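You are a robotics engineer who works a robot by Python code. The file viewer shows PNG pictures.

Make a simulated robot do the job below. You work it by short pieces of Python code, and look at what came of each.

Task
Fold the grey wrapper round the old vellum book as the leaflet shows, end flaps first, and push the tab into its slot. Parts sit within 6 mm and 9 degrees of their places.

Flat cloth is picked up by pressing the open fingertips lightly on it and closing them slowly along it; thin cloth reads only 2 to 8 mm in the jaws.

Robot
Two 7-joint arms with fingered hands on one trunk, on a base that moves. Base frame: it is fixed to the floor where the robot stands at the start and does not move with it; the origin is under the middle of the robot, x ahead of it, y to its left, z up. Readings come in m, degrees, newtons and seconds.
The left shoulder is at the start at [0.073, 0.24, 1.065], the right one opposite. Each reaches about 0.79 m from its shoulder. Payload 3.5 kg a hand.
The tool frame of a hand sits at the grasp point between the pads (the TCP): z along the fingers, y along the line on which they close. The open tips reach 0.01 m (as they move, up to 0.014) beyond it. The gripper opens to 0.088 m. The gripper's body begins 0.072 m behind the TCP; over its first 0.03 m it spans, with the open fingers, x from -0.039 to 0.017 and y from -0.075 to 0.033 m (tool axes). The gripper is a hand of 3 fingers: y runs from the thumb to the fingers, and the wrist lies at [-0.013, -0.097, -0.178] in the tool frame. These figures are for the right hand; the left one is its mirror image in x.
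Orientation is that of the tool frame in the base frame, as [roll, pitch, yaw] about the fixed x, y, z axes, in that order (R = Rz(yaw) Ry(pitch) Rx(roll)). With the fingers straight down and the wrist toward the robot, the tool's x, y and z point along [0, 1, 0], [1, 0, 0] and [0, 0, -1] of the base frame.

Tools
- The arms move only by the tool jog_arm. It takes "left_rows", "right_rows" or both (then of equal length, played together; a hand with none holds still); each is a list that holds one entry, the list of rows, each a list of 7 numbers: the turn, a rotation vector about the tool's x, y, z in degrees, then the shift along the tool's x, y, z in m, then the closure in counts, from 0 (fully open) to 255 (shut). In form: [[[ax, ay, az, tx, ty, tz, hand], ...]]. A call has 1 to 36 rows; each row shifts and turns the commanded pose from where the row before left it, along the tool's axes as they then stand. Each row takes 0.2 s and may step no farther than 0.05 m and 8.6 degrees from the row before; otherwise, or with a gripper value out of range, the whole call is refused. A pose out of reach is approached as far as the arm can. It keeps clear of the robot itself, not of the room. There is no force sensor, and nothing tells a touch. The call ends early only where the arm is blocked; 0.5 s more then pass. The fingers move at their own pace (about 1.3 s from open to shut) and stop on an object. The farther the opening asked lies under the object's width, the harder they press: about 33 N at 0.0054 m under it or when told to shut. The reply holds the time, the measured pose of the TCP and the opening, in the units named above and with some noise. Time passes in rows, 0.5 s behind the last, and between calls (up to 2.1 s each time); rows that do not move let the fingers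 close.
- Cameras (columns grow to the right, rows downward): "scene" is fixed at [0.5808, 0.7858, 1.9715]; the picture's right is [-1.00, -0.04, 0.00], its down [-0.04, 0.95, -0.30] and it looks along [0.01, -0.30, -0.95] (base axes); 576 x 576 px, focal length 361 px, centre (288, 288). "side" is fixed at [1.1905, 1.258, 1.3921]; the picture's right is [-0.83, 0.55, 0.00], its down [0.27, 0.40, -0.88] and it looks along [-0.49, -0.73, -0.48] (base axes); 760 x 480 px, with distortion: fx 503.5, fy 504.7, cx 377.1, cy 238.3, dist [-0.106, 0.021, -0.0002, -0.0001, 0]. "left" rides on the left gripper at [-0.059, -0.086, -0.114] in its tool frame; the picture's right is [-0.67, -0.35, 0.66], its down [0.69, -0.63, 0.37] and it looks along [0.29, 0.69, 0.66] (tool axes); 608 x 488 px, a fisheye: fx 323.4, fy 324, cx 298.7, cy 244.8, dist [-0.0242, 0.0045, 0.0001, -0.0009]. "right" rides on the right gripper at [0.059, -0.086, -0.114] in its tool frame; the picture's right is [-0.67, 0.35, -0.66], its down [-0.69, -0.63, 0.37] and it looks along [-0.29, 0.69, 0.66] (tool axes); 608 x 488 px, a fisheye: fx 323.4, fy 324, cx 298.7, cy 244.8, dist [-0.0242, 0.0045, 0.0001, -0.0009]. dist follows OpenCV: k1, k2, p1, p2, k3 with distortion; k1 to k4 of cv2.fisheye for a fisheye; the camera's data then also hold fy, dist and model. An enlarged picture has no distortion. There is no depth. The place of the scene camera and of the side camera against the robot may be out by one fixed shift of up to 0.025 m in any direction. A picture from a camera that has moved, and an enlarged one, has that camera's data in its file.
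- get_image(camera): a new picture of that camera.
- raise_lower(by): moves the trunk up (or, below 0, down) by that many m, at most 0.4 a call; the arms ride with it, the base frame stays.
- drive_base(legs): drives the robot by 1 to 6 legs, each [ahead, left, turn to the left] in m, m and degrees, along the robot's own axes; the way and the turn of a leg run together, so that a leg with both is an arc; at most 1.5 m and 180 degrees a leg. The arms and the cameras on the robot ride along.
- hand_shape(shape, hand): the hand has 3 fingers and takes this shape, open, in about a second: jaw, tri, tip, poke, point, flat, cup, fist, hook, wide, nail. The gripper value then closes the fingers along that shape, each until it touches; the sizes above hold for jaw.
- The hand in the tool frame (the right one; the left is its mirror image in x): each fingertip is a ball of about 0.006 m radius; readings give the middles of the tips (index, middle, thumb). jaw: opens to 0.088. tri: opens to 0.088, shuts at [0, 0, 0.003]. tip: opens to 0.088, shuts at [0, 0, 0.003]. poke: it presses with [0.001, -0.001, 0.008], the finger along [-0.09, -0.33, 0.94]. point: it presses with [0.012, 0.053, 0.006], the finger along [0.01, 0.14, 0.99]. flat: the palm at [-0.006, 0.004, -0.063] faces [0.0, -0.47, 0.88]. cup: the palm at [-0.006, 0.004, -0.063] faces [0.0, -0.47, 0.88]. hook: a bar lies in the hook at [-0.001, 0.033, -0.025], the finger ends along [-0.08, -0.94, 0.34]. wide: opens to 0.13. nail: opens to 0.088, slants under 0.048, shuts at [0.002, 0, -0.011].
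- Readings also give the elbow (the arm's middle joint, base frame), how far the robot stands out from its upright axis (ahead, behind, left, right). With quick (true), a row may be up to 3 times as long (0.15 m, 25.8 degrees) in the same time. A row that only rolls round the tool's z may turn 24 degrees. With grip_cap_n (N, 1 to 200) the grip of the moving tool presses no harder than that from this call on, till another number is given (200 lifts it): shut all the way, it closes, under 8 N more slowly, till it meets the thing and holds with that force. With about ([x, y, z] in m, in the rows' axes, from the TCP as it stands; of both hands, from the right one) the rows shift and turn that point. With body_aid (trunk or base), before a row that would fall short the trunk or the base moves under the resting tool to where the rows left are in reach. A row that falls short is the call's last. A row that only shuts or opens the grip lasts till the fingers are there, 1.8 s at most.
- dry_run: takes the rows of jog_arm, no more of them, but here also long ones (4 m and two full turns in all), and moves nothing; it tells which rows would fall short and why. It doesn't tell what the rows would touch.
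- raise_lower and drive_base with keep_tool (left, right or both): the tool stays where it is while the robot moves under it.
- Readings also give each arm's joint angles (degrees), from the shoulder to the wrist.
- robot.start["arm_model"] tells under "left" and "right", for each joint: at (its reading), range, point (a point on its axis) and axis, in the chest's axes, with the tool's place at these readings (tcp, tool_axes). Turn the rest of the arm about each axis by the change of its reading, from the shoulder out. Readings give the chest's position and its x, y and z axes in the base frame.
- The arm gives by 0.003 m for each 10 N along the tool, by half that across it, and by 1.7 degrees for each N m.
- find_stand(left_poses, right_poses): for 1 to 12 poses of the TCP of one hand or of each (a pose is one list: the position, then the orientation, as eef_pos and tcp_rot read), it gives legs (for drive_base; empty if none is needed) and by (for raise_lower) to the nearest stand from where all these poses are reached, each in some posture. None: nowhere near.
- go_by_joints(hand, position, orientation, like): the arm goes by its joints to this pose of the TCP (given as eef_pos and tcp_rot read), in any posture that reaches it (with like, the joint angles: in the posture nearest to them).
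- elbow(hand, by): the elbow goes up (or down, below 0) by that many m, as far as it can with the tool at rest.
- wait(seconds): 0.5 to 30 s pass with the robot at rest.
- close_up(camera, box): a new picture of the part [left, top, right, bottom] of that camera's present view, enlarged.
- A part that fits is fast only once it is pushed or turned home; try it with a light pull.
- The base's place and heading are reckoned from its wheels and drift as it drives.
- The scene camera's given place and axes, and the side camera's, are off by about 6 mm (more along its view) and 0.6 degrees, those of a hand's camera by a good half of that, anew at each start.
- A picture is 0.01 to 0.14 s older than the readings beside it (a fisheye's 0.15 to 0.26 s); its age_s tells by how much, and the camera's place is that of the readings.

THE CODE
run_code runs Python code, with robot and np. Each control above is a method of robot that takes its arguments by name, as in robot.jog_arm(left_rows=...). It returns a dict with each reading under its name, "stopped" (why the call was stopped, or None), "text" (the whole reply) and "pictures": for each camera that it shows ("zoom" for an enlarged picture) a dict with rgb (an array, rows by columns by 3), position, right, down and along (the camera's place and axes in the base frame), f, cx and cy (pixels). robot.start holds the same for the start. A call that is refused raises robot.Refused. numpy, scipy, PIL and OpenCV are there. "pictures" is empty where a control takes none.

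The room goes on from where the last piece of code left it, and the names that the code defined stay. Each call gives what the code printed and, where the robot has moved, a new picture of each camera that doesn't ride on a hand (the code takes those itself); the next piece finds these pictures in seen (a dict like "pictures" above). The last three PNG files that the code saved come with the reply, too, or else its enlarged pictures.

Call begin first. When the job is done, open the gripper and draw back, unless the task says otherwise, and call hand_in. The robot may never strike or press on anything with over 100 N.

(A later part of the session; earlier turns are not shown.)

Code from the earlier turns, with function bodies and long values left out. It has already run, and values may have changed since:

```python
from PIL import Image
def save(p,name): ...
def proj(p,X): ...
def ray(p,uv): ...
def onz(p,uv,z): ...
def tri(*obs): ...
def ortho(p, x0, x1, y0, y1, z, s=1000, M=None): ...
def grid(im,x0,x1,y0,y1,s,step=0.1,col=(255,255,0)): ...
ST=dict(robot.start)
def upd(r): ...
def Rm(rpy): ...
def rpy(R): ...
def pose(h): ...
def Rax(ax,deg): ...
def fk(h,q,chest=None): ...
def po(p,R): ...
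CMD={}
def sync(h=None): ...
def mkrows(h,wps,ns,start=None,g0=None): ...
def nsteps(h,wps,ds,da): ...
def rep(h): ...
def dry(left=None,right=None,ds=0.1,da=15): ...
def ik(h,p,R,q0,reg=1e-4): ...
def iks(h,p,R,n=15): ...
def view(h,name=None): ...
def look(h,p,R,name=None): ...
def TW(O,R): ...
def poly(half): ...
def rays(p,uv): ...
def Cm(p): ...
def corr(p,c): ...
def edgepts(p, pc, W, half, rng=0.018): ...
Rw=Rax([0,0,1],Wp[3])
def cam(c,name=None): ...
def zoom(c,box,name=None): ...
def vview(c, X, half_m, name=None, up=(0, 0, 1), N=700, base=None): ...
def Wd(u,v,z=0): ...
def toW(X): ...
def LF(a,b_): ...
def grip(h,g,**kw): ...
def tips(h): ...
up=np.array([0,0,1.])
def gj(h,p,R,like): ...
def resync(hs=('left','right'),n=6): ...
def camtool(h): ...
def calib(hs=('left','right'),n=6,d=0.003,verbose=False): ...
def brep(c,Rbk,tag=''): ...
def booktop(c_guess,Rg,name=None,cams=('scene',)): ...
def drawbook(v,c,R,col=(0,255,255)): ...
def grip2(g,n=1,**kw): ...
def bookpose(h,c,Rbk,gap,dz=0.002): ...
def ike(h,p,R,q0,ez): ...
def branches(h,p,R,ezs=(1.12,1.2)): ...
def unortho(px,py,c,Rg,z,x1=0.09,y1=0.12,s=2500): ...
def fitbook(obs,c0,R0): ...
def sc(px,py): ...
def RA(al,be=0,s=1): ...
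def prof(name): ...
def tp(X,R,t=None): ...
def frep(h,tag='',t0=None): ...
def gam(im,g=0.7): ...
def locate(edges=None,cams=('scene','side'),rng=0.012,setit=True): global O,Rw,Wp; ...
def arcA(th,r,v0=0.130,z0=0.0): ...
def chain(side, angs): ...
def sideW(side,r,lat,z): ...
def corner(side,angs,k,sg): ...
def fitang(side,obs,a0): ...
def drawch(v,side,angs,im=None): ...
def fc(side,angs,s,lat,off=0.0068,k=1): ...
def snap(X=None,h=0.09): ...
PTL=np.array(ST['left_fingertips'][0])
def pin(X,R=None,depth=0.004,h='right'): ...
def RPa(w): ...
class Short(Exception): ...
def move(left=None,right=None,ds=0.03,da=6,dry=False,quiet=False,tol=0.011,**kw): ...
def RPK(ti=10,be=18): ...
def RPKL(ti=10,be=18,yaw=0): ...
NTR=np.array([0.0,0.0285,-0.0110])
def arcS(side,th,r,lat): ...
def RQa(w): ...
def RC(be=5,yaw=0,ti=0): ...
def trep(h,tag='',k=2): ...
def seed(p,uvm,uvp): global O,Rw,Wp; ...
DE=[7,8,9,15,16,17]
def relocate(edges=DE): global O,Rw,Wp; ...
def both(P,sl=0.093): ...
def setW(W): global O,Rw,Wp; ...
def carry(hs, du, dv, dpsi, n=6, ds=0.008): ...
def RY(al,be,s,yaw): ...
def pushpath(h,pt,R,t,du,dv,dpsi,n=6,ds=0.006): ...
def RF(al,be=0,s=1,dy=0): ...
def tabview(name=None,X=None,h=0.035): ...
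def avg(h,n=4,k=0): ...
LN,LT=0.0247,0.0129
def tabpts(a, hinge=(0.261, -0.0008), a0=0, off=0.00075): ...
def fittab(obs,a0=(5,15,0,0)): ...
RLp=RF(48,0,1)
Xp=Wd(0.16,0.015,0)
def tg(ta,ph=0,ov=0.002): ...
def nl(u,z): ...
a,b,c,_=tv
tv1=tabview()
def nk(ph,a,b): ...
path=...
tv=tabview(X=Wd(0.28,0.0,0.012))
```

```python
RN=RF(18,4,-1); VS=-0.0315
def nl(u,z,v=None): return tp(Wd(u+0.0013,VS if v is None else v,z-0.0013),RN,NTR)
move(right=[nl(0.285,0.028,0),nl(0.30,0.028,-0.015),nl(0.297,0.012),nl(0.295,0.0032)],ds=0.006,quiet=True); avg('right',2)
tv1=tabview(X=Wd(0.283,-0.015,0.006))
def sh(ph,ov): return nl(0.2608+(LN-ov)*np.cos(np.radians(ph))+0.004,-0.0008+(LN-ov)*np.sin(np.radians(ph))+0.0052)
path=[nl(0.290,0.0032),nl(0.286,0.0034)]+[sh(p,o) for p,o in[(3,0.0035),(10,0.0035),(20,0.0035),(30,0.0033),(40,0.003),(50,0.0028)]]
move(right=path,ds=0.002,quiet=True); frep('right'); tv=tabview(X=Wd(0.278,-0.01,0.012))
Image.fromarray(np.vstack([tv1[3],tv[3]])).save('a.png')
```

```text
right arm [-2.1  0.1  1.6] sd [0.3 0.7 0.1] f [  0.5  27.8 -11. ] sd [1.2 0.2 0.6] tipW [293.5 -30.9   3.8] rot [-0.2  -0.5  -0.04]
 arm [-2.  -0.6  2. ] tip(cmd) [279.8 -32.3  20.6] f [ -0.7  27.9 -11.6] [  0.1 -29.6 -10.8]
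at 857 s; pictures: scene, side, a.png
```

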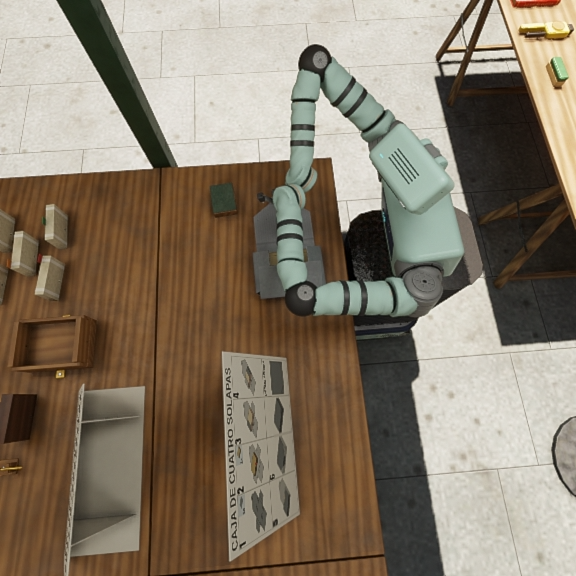

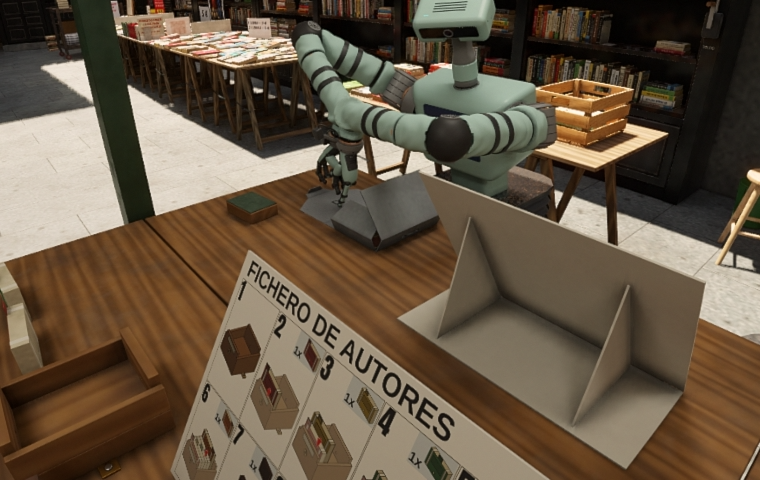

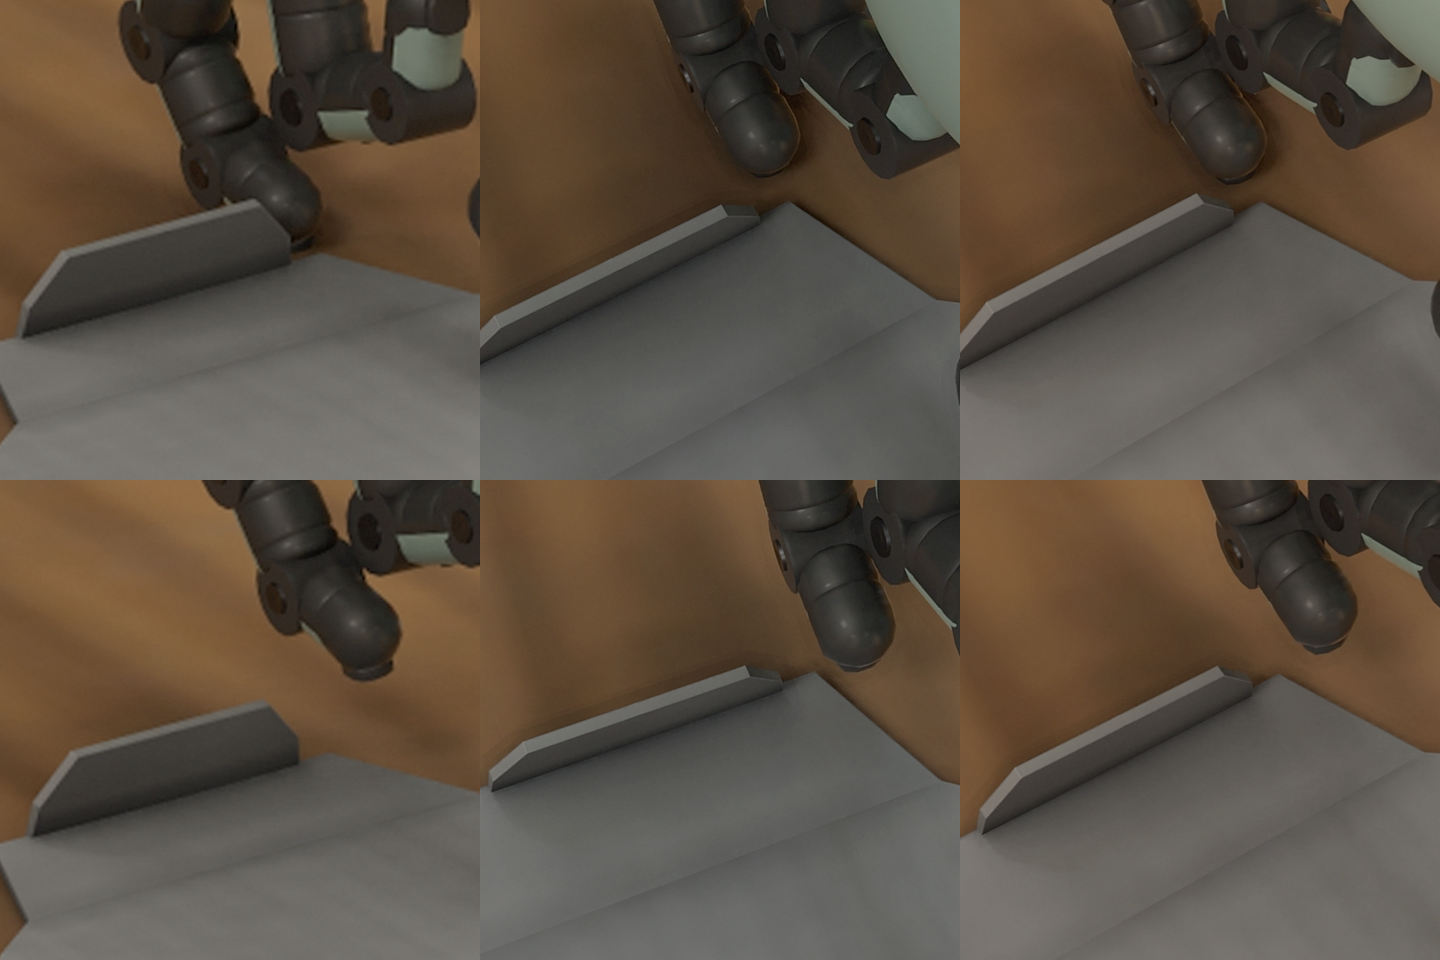

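```python
RN=RF(12,3,-1); VS=-0.030
move(right=[nl(0.297,0.022),nl(0.296,0.008)],ds=0.006,quiet=True); avg('right',2)
move(right=[nl(0.295,0.002)],ds=0.002,quiet=True); avg('right',2)
move(right=[nl(0.2865,0.002)],ds=0.0015,quiet=True); frep('right'); tv1=tabview(X=Wd(0.283,-0.022,0.006),h=0.022)
move(right=[nl(0.2855,0.004),nl(0.2855,0.0075)],ds=0.0015,quiet=True); frep('right'); tv=tabview(X=Wd(0.283,-0.022,0.006),h=0.022)
Image.fromarray(np.vstack([tv1[3],tv[3]])).save('a.png')
```

```text
right arm [-2.3 -0.4  0.2] sd [0. 0. 0.] f [ -0.7  27.9 -11.6] sd [0. 0. 0.] tipW [294.6 -31.1   7.5] rot [-0.1  -0.2  -0.22]
right arm [-1.3  1.3  2.6] sd [0.1 0.  0.5] f [  0.1  28.3 -11. ] sd [0. 0. 0.] tipW [294.8 -28.6   3.4] rot [ 0.1  -0.6  -0.14]
 arm [-0.   0.4  4.3] tip(cmd) [287.9 -30.1   0.1] f [ -0.1  28.7 -10.4] [  0.1 -29.6 -10.8]
 arm [-0.  -0.1 -0.7] tip(cmd) [285.9 -30.2   5.5] f [ -0.2  27.8 -10.1] [  0.1 -29.6 -10.8]
at 865 s; pictures: scene, side, a.png
```

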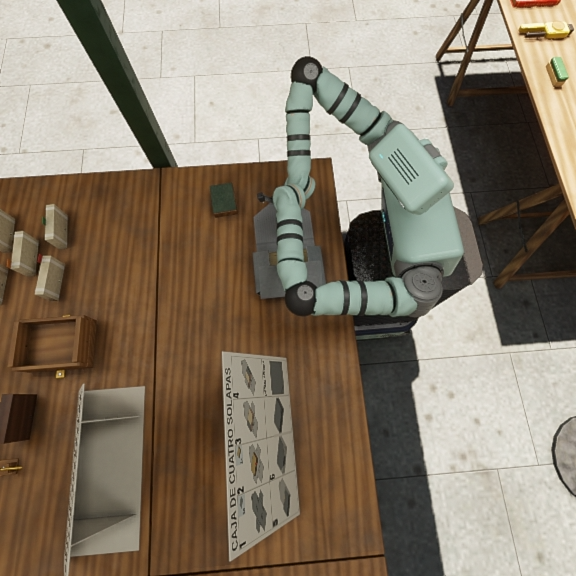

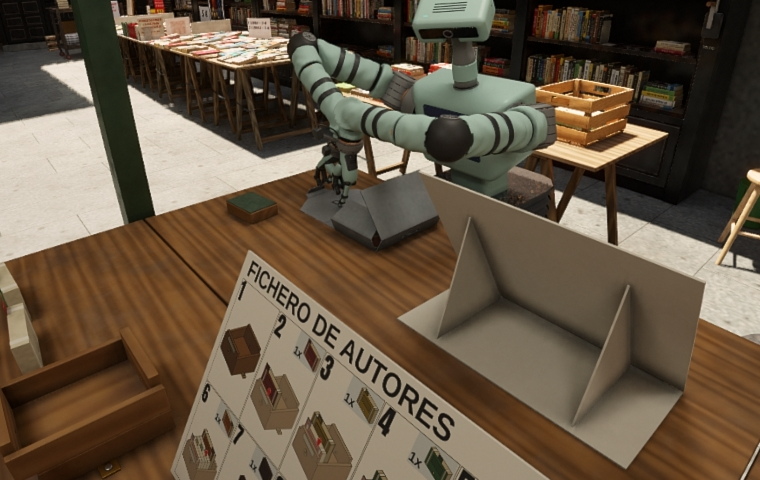

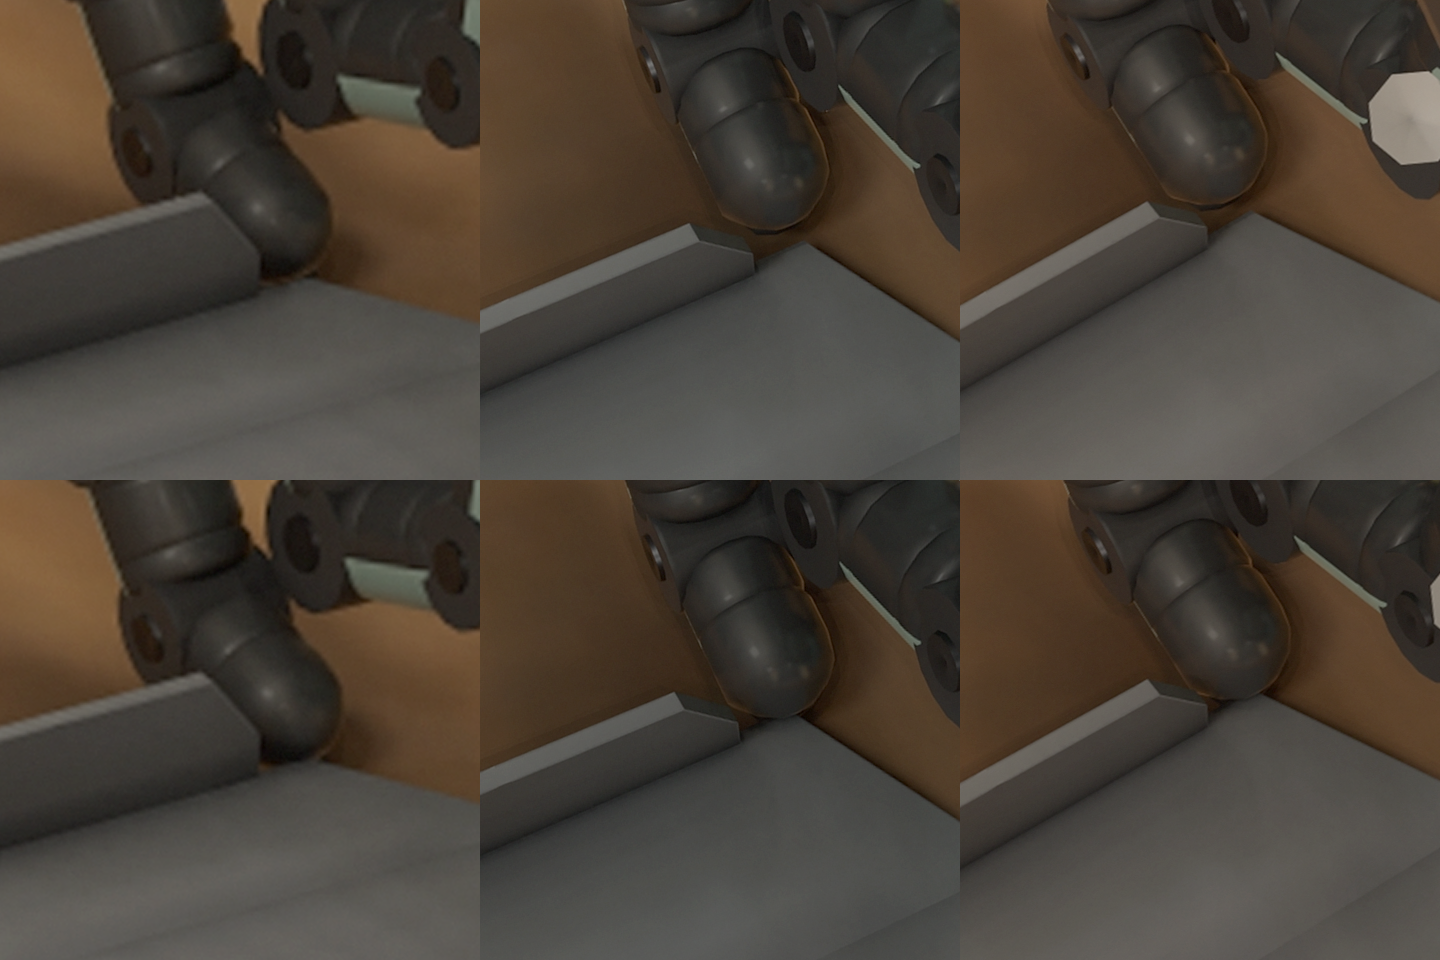

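```python
def sh(ph,ov): return nl(0.2605+(LN-ov)*np.cos(np.radians(ph))+0.001,-0.0008+(LN-ov)*np.sin(np.radians(ph))+0.0055)
path=[nl(0.291,0.006),nl(0.291,0.0036),nl(0.2815,0.0036)]
move(right=path,ds=0.002,quiet=True); frep('right'); tv1=tabview(X=Wd(0.283,-0.022,0.006),h=0.022)
path=[sh(p,o) for p,o in[(3,0.0045),(10,0.004),(20,0.004),(30,0.0035),(40,0.003),(48,0.0028)]]
move(right=path,ds=0.002,quiet=True); frep('right'); tv=tabview(X=Wd(0.278,-0.01,0.012))
Image.fromarray(np.vstack([tv1[3],tv[3]])).save('a.png')
```

```text
arm [4.3 1.1 2.4] tip(cmd) [283.9 -30.1   2.1] f [ -0.1  29.6 -11. ] [  0.1 -29.6 -10.8]
right pos [0.5898 0.1282 0.8624] err mm [  2.3 -10.  -14.1] rot err [-0.2  0.1 -0.1] open 0.0448 q [96.3, 62.5, -79.4, 131.5, -143.6, 134.3, -51.5] elb [0.5608, -0.1018, 1.1044]
Traceback (most recent call last):
  File "code145", line 5, in <module>
    move(right=path,ds=0.002,quiet=True); frep('right'); tv=tabview(X=Wd(0.278,-0.01,0.012))
    ~~~~^^^^^^^^^^^^^^^^^^^^^^^^^^^^^^^^
  File "code64", line 21, in move
    raise Short(str(r.get('stopped'))+str(extra)+str(bad))
Short: None[]['right']
at 871 s; pictures: scene, side, 1383_zoom.png, 1385_zoom.png, 1387_zoom.png
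```

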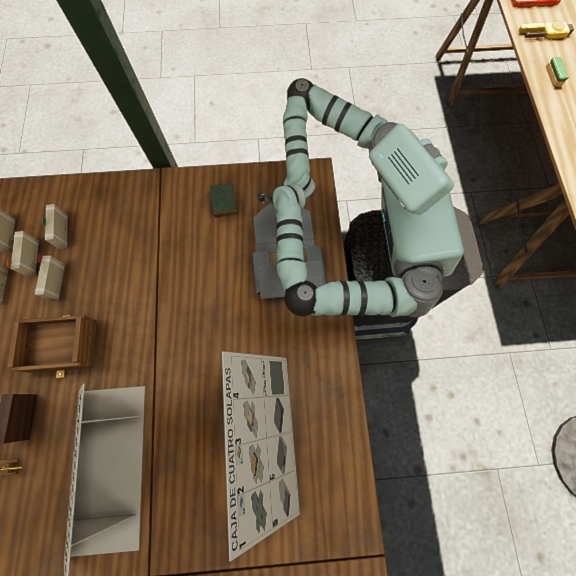

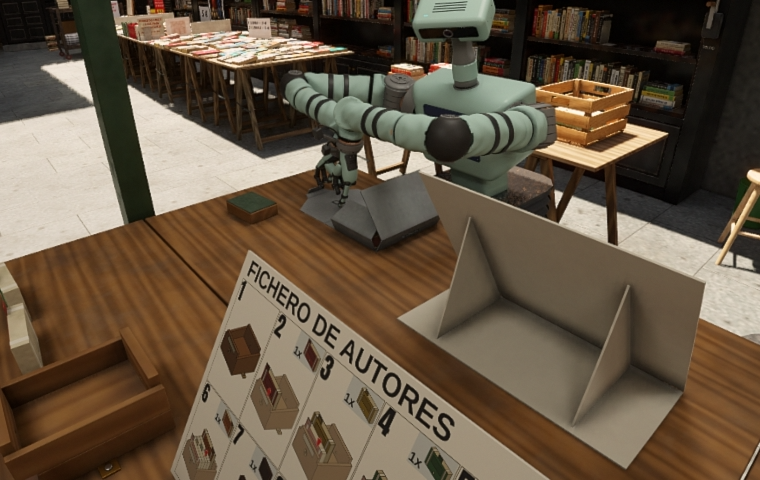

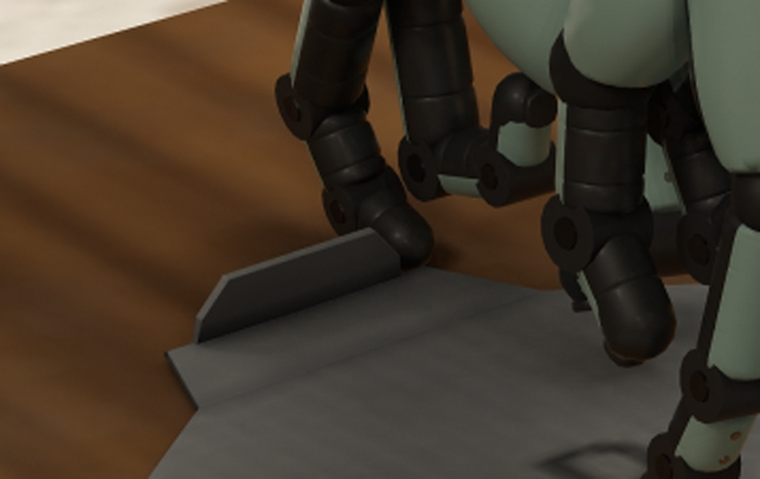

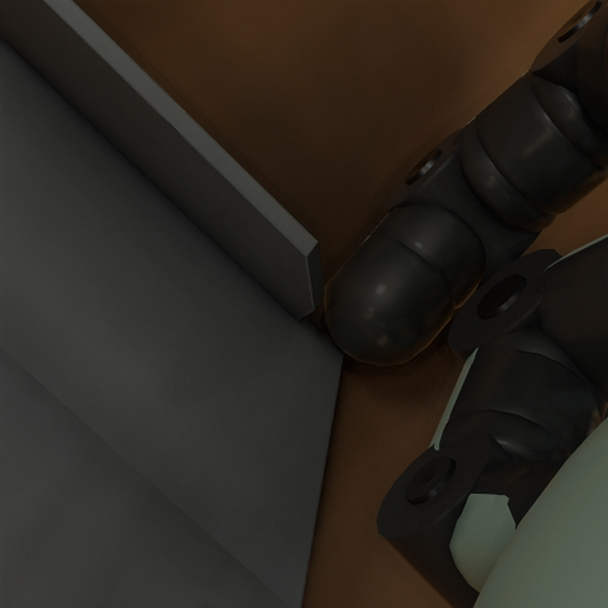

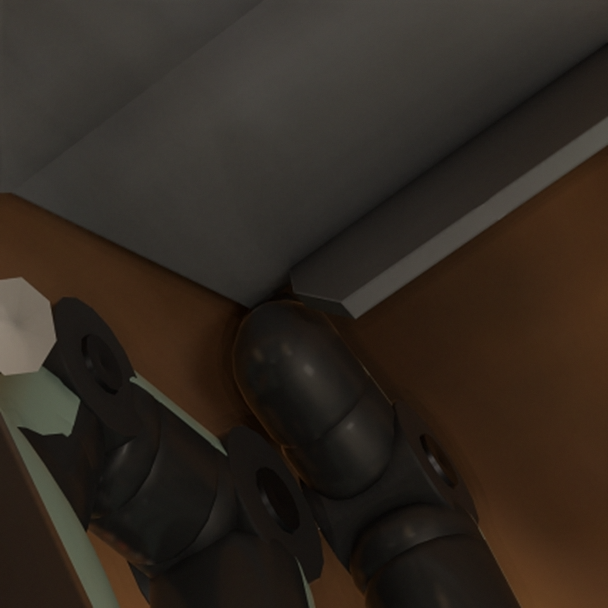

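```python
print({k:ST[k] for k in ST if 'reach' in k or 'short' in k}); print(ST.get('text','')[:900])
sync('right'); p,R=CMD['right']; print(toW(p+R@NTR))
for h in('left','right'):
    p,R=pose(h); s=1 if h=='left' else -1
    print(h,'wrist',toW(p+R@[0.013*s,-0.097,-0.178]).round(3),'cam',toW(p+R@[-0.059*s,-0.086,-0.114]).round(3))
p,R=CMD['right']
r=upd(robot.jog_arm(right_rows=[[[0,0,0,*(R.T@(Rw[:,0]*0.004+up*0.001)),125]]*4+[[0,0,0,*(R.T@(Rw[:,0]*0.004+up*0.005)),125]]*3])); print(r['text'][:300]); sync('right'); p,R=CMD['right']; print(toW(p+R@NTR)); rep('right')
tv=tabview('a.png',X=Wd(0.278,-0.005,0.008))
```

```text
{'right hand out of reach, approached as far as the arm can': 'row 11 (row 11: joint 5 at its end (1 is at the shoulder); short by 0.011 m and 0.0 degrees)'}
t: 871.0
left_eef_pos: [0.6121, 0.1982, 0.9071]
left_tcp_rot: [-133.0, 0.6, -170.8]
left_opening: 0.0809
left_shape: point
left_fingertips: [[-0.0105, 0.0526, 0.0005], [0.0082, -0.0061, -0.0492], [-0.0143, 0.0265, -0.0227]]
left_joint angles: [107.6, 27.8, -75.3, 98.9, -114.0, 93.2, -21.7]
left_elbow: [0.5378, 0.5441, 1.1087]
right_eef_pos: [0.5898, 0.1282, 0.8624]
right_tcp_rot: [-168.2, -2.9, 8.7]
right_opening: 0.0448
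right_shape: nail
right_fingertips: [[0.0001, 0.0284, -0.0112], [-0.0075, -0.0033, -0.0387], [0.0001, -0.0296, -0.0108]]
right_joint angles: [96.3, 62.5, -79.4, 131.5, -143.6, 134.3, -51.5]
right_elbow: [0.5608, -0.1018, 1.1044]
right joints allow a turn about the tool's z of: [0.0, -30.0]
trunk travel left (down, up): [-0.151, 0.303]
robot x, y, heading: [0.1634, 0.2666, 7.1]
stands out: [0.512, 0.261, 0.308, 0.477]
chest position: [0.2087, 0.2705, 1.068]
chest axes: [[
[ 0.28769811 -0.02927879  0.00567758]
left wrist [ 0.128 -0.012  0.238] cam [0.167 0.061 0.187]
right wrist [ 0.199 -0.052  0.194] cam [0.197 0.024 0.133]
t: 872.8
left_eef_pos: [0.6121, 0.1984, 0.9072]
left_tcp_rot: [-133.1, 0.6, -170.8]
left_opening: 0.0001
left_shape: point
left_fingertips: [[-0.0105, 0.0526, 0.0005], [0.0082, -0.0061, -0.0492], [-0.0143, 0.0265, -0.0227]]
left_joint angles: [107.6, 27.7, -75.4, 98.8, -114.0, 93.2, -21.8]
left_elbo
[ 0.31324589 -0.02761804  0.02367758]
right pos [0.5953 0.1032 0.8804] err mm [0. 0. 0.] rot err [0. 0. 0.] open 0.0448 q [99.4, 69.5, -80.7, 133.2, -139.8, 131.4, -54.4] elb [0.5391, -0.1267, 1.1271]
at 873 s; pictures: scene, side, a.png
```

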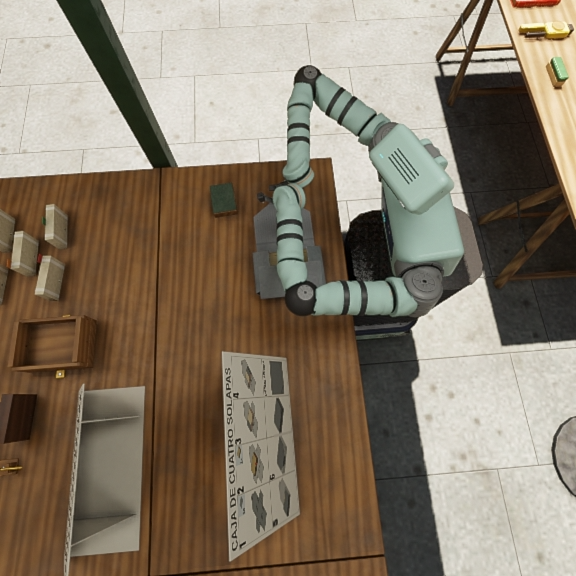

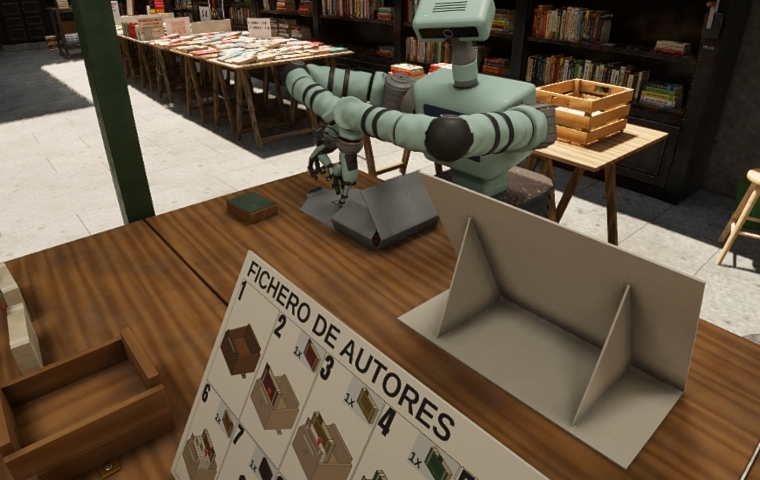

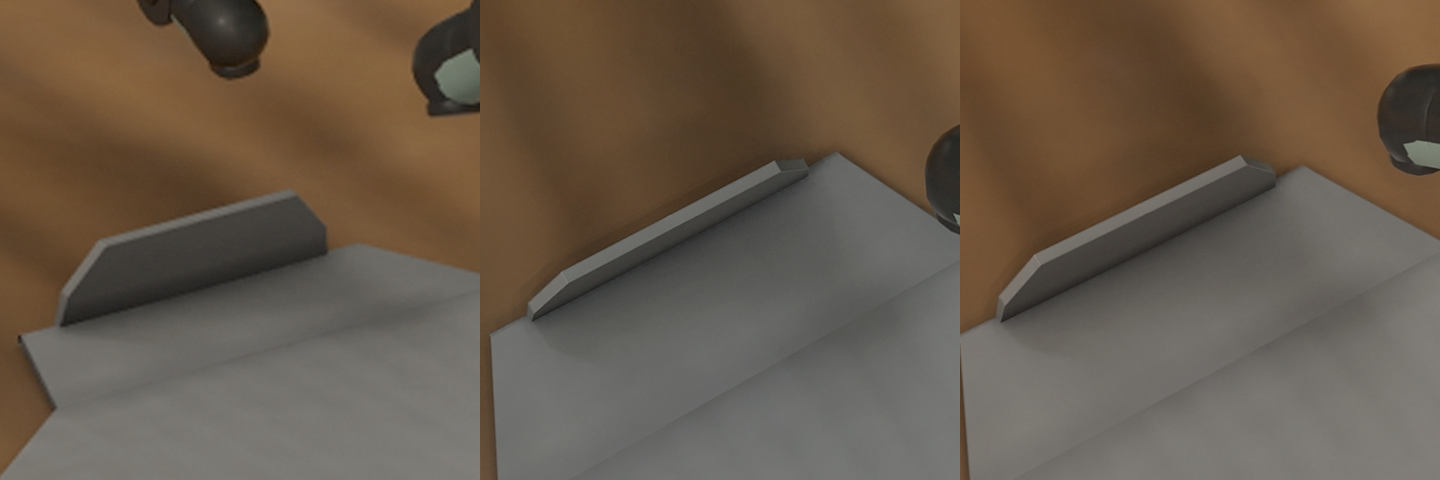

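```python
move(left=tp(Xp+up*0.015,RLp,PTL),ds=0.004,quiet=True)
RLp=RF(56,-3,1); Xp=Wd(0.138,0.0,0)
move(left=tp(Xp+up*0.015,RLp,PTL),ds=0.01,quiet=True)
upd(robot.elbow(hand='right',by=0.11)); rep('right')
calib(('left','right'),4)
locate(DE)
move(left=tp(Xp+up*0.000,RLp,PTL),ds=0.003,quiet=True); avg('left',2)
RN=RF(14,5,-1)
def nl(u,z,v=None): return tp(Wd(u,VS if v is None else v,z),RN,NTR)
move(right=[nl(0.297,0.008)],ds=0.005,quiet=True); avg('right',2)
move(right=[nl(0.295,0.003)],ds=0.002,quiet=True); avg('right',2)
tv=tabview('a.png',X=Wd(0.283,-0.022,0.006),h=0.022)
```

```text
right pos [0.5951 0.1017 0.8816] err mm [-0.2 -1.5  1.2] rot err [ 0.1 -0.1 -0.1] open 0.0448 q [133.8, 65.1, -120.6, 133.1, -113.3, 95.1, -35.8] elb [0.5227, -0.0772, 1.2328]
left mean [-0.38  3.11 -0.03 -0.17 -0.23  0.53  0.19  3.2   0.52 -0.11 -0.19  0.44] sd [0.45 1.09 0.39 0.   0.   0.04 0.7  0.9  0.63 0.03 0.05 0.03]
right mean [-0.48 -1.63  0.43 -0.    0.02 -0.05  0.41 -2.6   1.66 -0.    0.03  0.  ] sd [0.15 0.74 0.61 0.08 0.03 0.05 0.53 0.29 0.79 0.05 0.02 0.08]
wrapper [  0.5789   0.3879   0.8617 -81.1478] shift [-0.8 -0.   0. ] 0.05 n 69 med 0.19
left arm [-0.8  0.3  5.2] sd [0.7 0.2 0.2] f [-10.8  50.    0.7] sd [0.5 0.6 0.3] tipW [140.2  -1.2   6.6] rot [ 0.4   0.5  -0.03]
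right arm [-0.3 -0.7  0.9] sd [0.1 0.1 0. ] f [  0.1  28.4 -11.2] sd [0. 0. 0.] tipW [296.6 -30.6   9.1] rot [-0.2   0.2   0.06]
right arm [-0.8 -0.3  1.2] sd [0.1 0.2 0.3] f [  0.1  28.4 -11.2] sd [0. 0. 0.] tipW [294.2 -30.2   4.4] rot [-0.2   0.2   0.06]
at 887 s; pictures: scene, side, a.png
```

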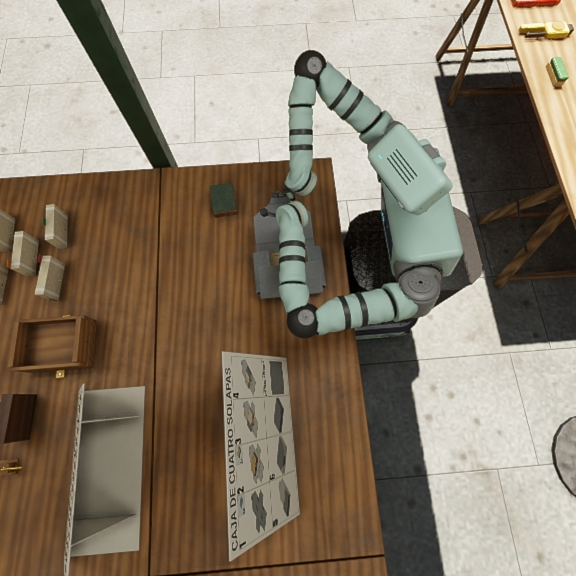

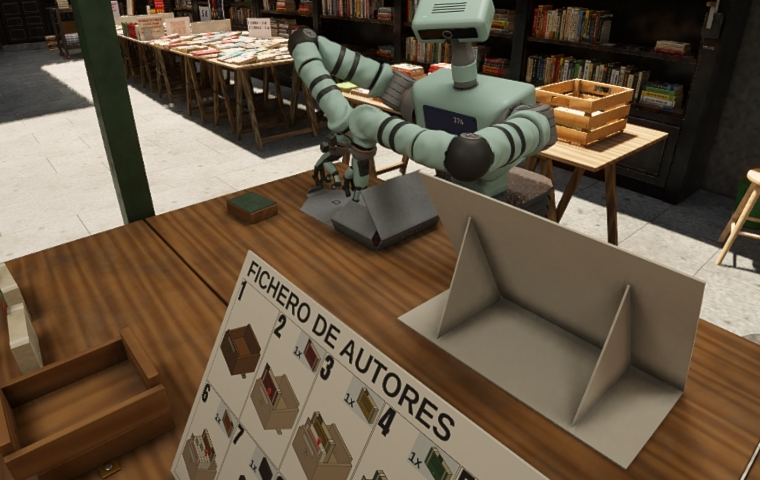

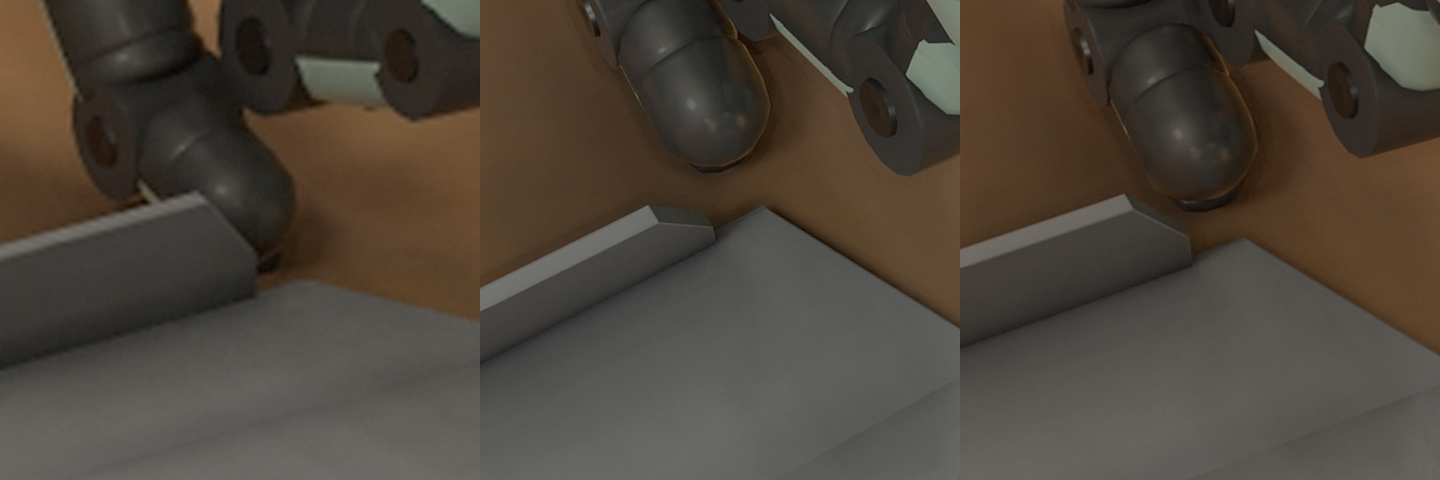

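```python
def sh(ph,ov): return nl(0.2608+(LN-ov)*np.cos(np.radians(ph))+0.0025,-0.0008+(LN-ov)*np.sin(np.radians(ph))+0.0045)
path=[nl(0.293,0.002),nl(0.2832,0.0022)]+[sh(p,o) for p,o in[(3,0.0047),(10,0.0043),(20,0.004),(30,0.0035),(40,0.003),(48,0.0028)]]
move(right=path,ds=0.002,quiet=True); frep('right'); tv=tabview('a.png',X=Wd(0.278,-0.01,0.012))
```

```text
arm [0.6 0.1 1.7] tip(cmd) [278.7 -29.7  19.1] f [  0.2  29.4 -10.3] [  0.1 -29.6 -10.8]
at 891 s; pictures: scene, side, a.png
```

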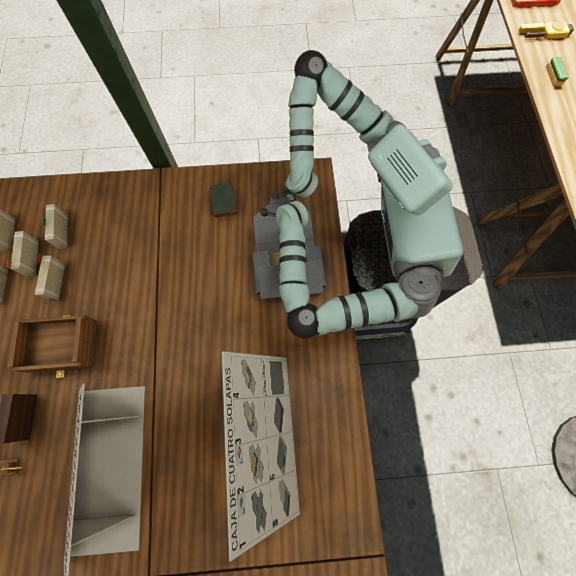

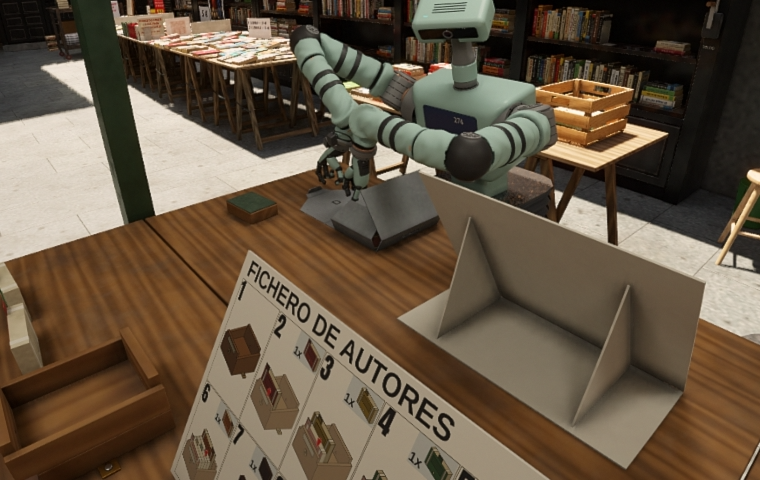

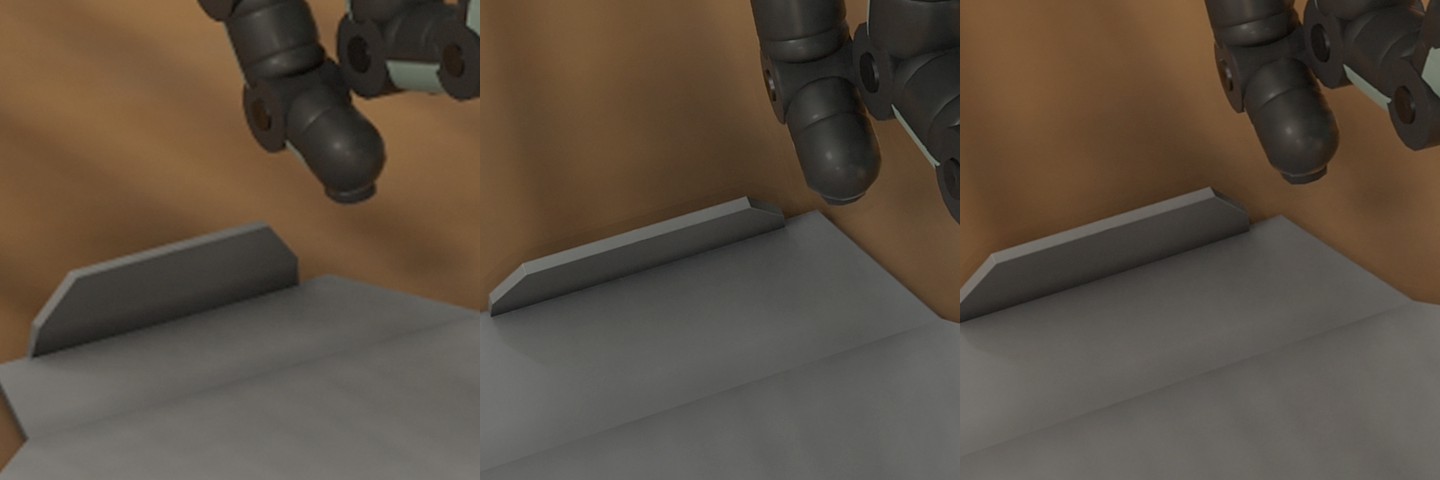

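```python
VS=-0.029; Xv=Wd(0.283,-0.024,0.005); ims=[]
move(right=[nl(0.296,0.02),nl(0.294,0.002)],ds=0.005,quiet=True)
move(right=[nl(0.2815,0.0022)],ds=0.002,quiet=True); frep('right'); ims.append(tabview(X=Xv,h=0.02)[3])
move(right=[nl(0.2812,0.006)],ds=0.002,quiet=True); frep('right'); ims.append(tabview(X=Xv,h=0.02)[3])
move(right=[nl(0.2808,0.009)],ds=0.002,quiet=True); frep('right'); ims.append(tabview(X=Xv,h=0.02)[3])
Image.fromarray(np.vstack(ims)).save('a.png')
```

```text
arm [ 2.3 -1.1  3.1] tip(cmd) [284.3 -28.7   1.1] f [  0.2  31.5 -10.6] [  0.1 -29.6 -10.8]
 arm [ 4.8 -1.3  1.2] tip(cmd) [283.6 -28.3   4. ] f [ 0.5 31.3 -9.6] [  0.1 -29.6 -10.8]
 arm [ 4.1 -0.3  1.5] tip(cmd) [282.9 -28.7   9.1] f [  0.3  30.5 -11.6] [  0.1 -29.6 -10.8]
at 897 s; pictures: scene, side, a.png
```

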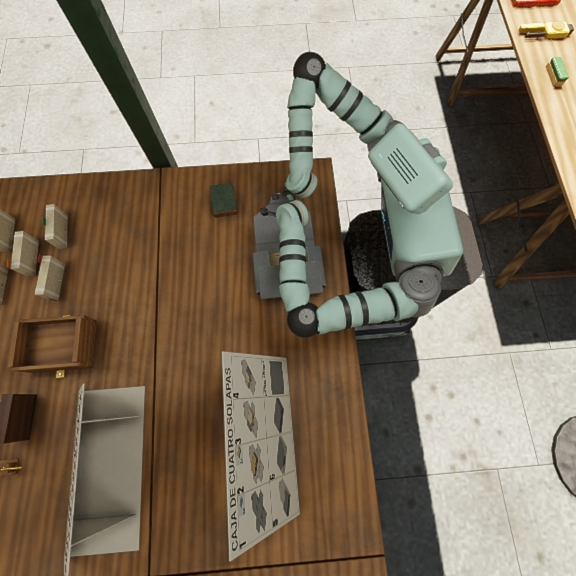

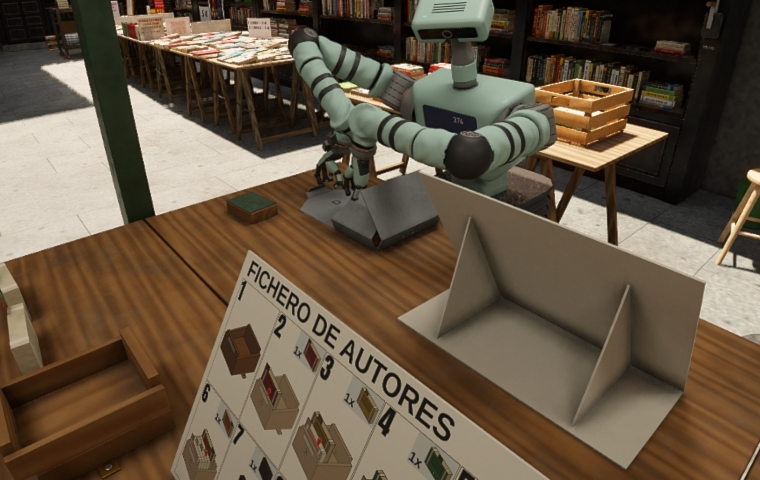

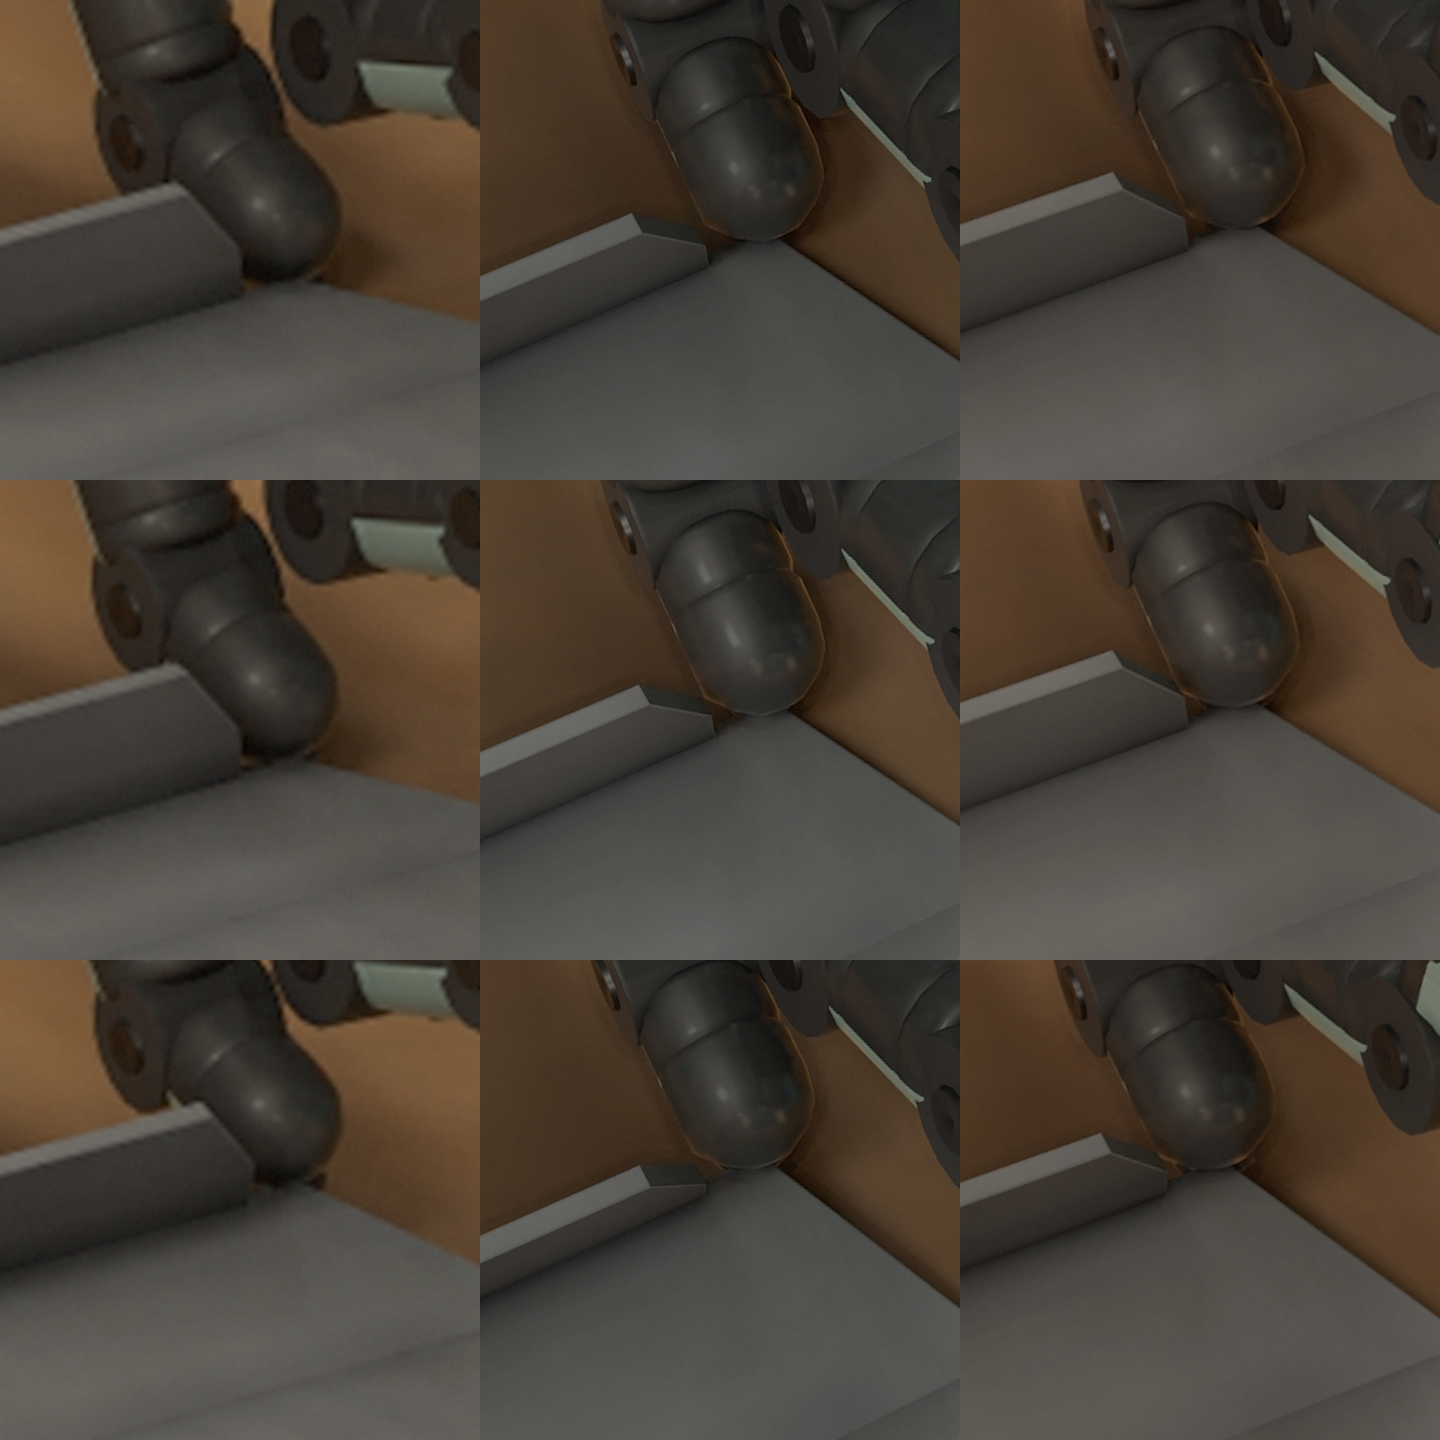

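```python
def sh(ph,ov): return nl(0.2605+LN*np.cos(np.radians(ph))+0.0025-ov*np.cos(np.radians(ph)),-0.0008+LN*np.sin(np.radians(ph))+0.0042-0.5*ov*np.sin(np.radians(ph)))
move(right=[sh(p,o) for p,o in[(22,0.0062),(32,0.006),(42,0.0055),(52,0.005)]],ds=0.002,quiet=True); frep('right'); tv=tabview('a.png',X=Wd(0.272,-0.01,0.014))
```

```text
arm [ 0.9 -1.5  1.6] tip(cmd) [268.7 -29.   24.9] f [  0.3  21.3 -13.3] [  0.1 -29.6 -10.8]
at 900 s; pictures: scene, side, a.png
```

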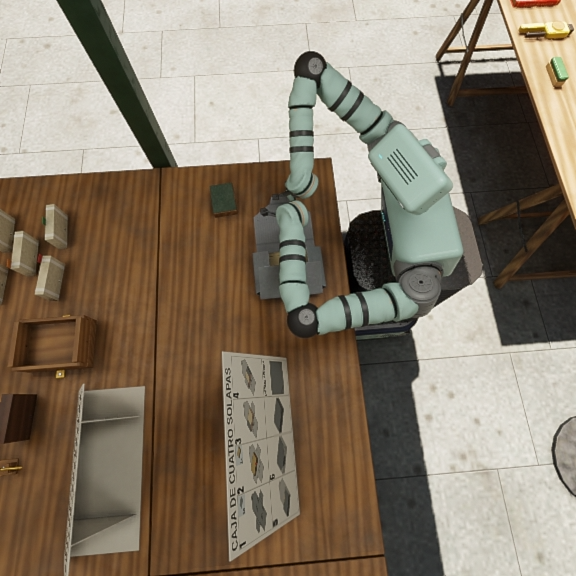

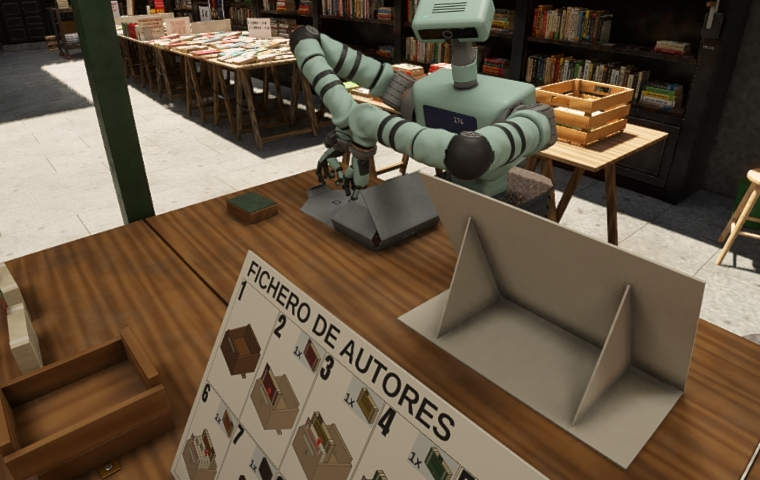

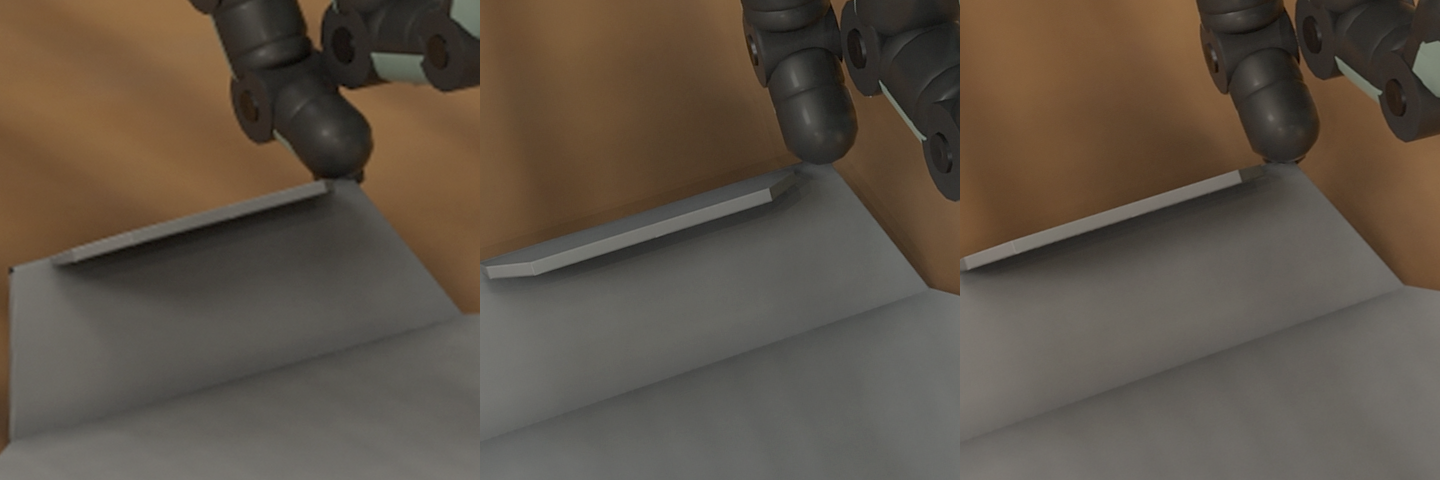

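```python
a,b,c,_=tv
s=fittab([(a,(11,268),'K+'),(a,(11,441),'H+'),(a,(463,314),'H-'),(a,(356,181),'K-'),(b,(449,287),'H-'),(b,(57,275),'T+'),(b,(289,201),'T-'),(c,(444,285),'H-')],(55,98,0,0))
move(right=[nl(0.282,0.027),nl(0.296,0.026),nl(0.303,0.012,-0.01)],ds=0.004,quiet=True); frep('right')
tv=tabview('a.png',X=Wd(0.275,0.0,0.01),h=0.045)
```

```text
phi,tau [53.7 68.5] du,dv [-1.6  0.1] res 2.2 tip [266.5   0.1  29.6] K [273.4   0.1  19.5]
 arm [ 0.8 -2.5  0.8] tip(cmd) [302.3  -8.3  11.8] f [  1.7  27.9 -10.5] [  0.1 -29.6 -10.8]
at 903 s; pictures: scene, side, a.png
```

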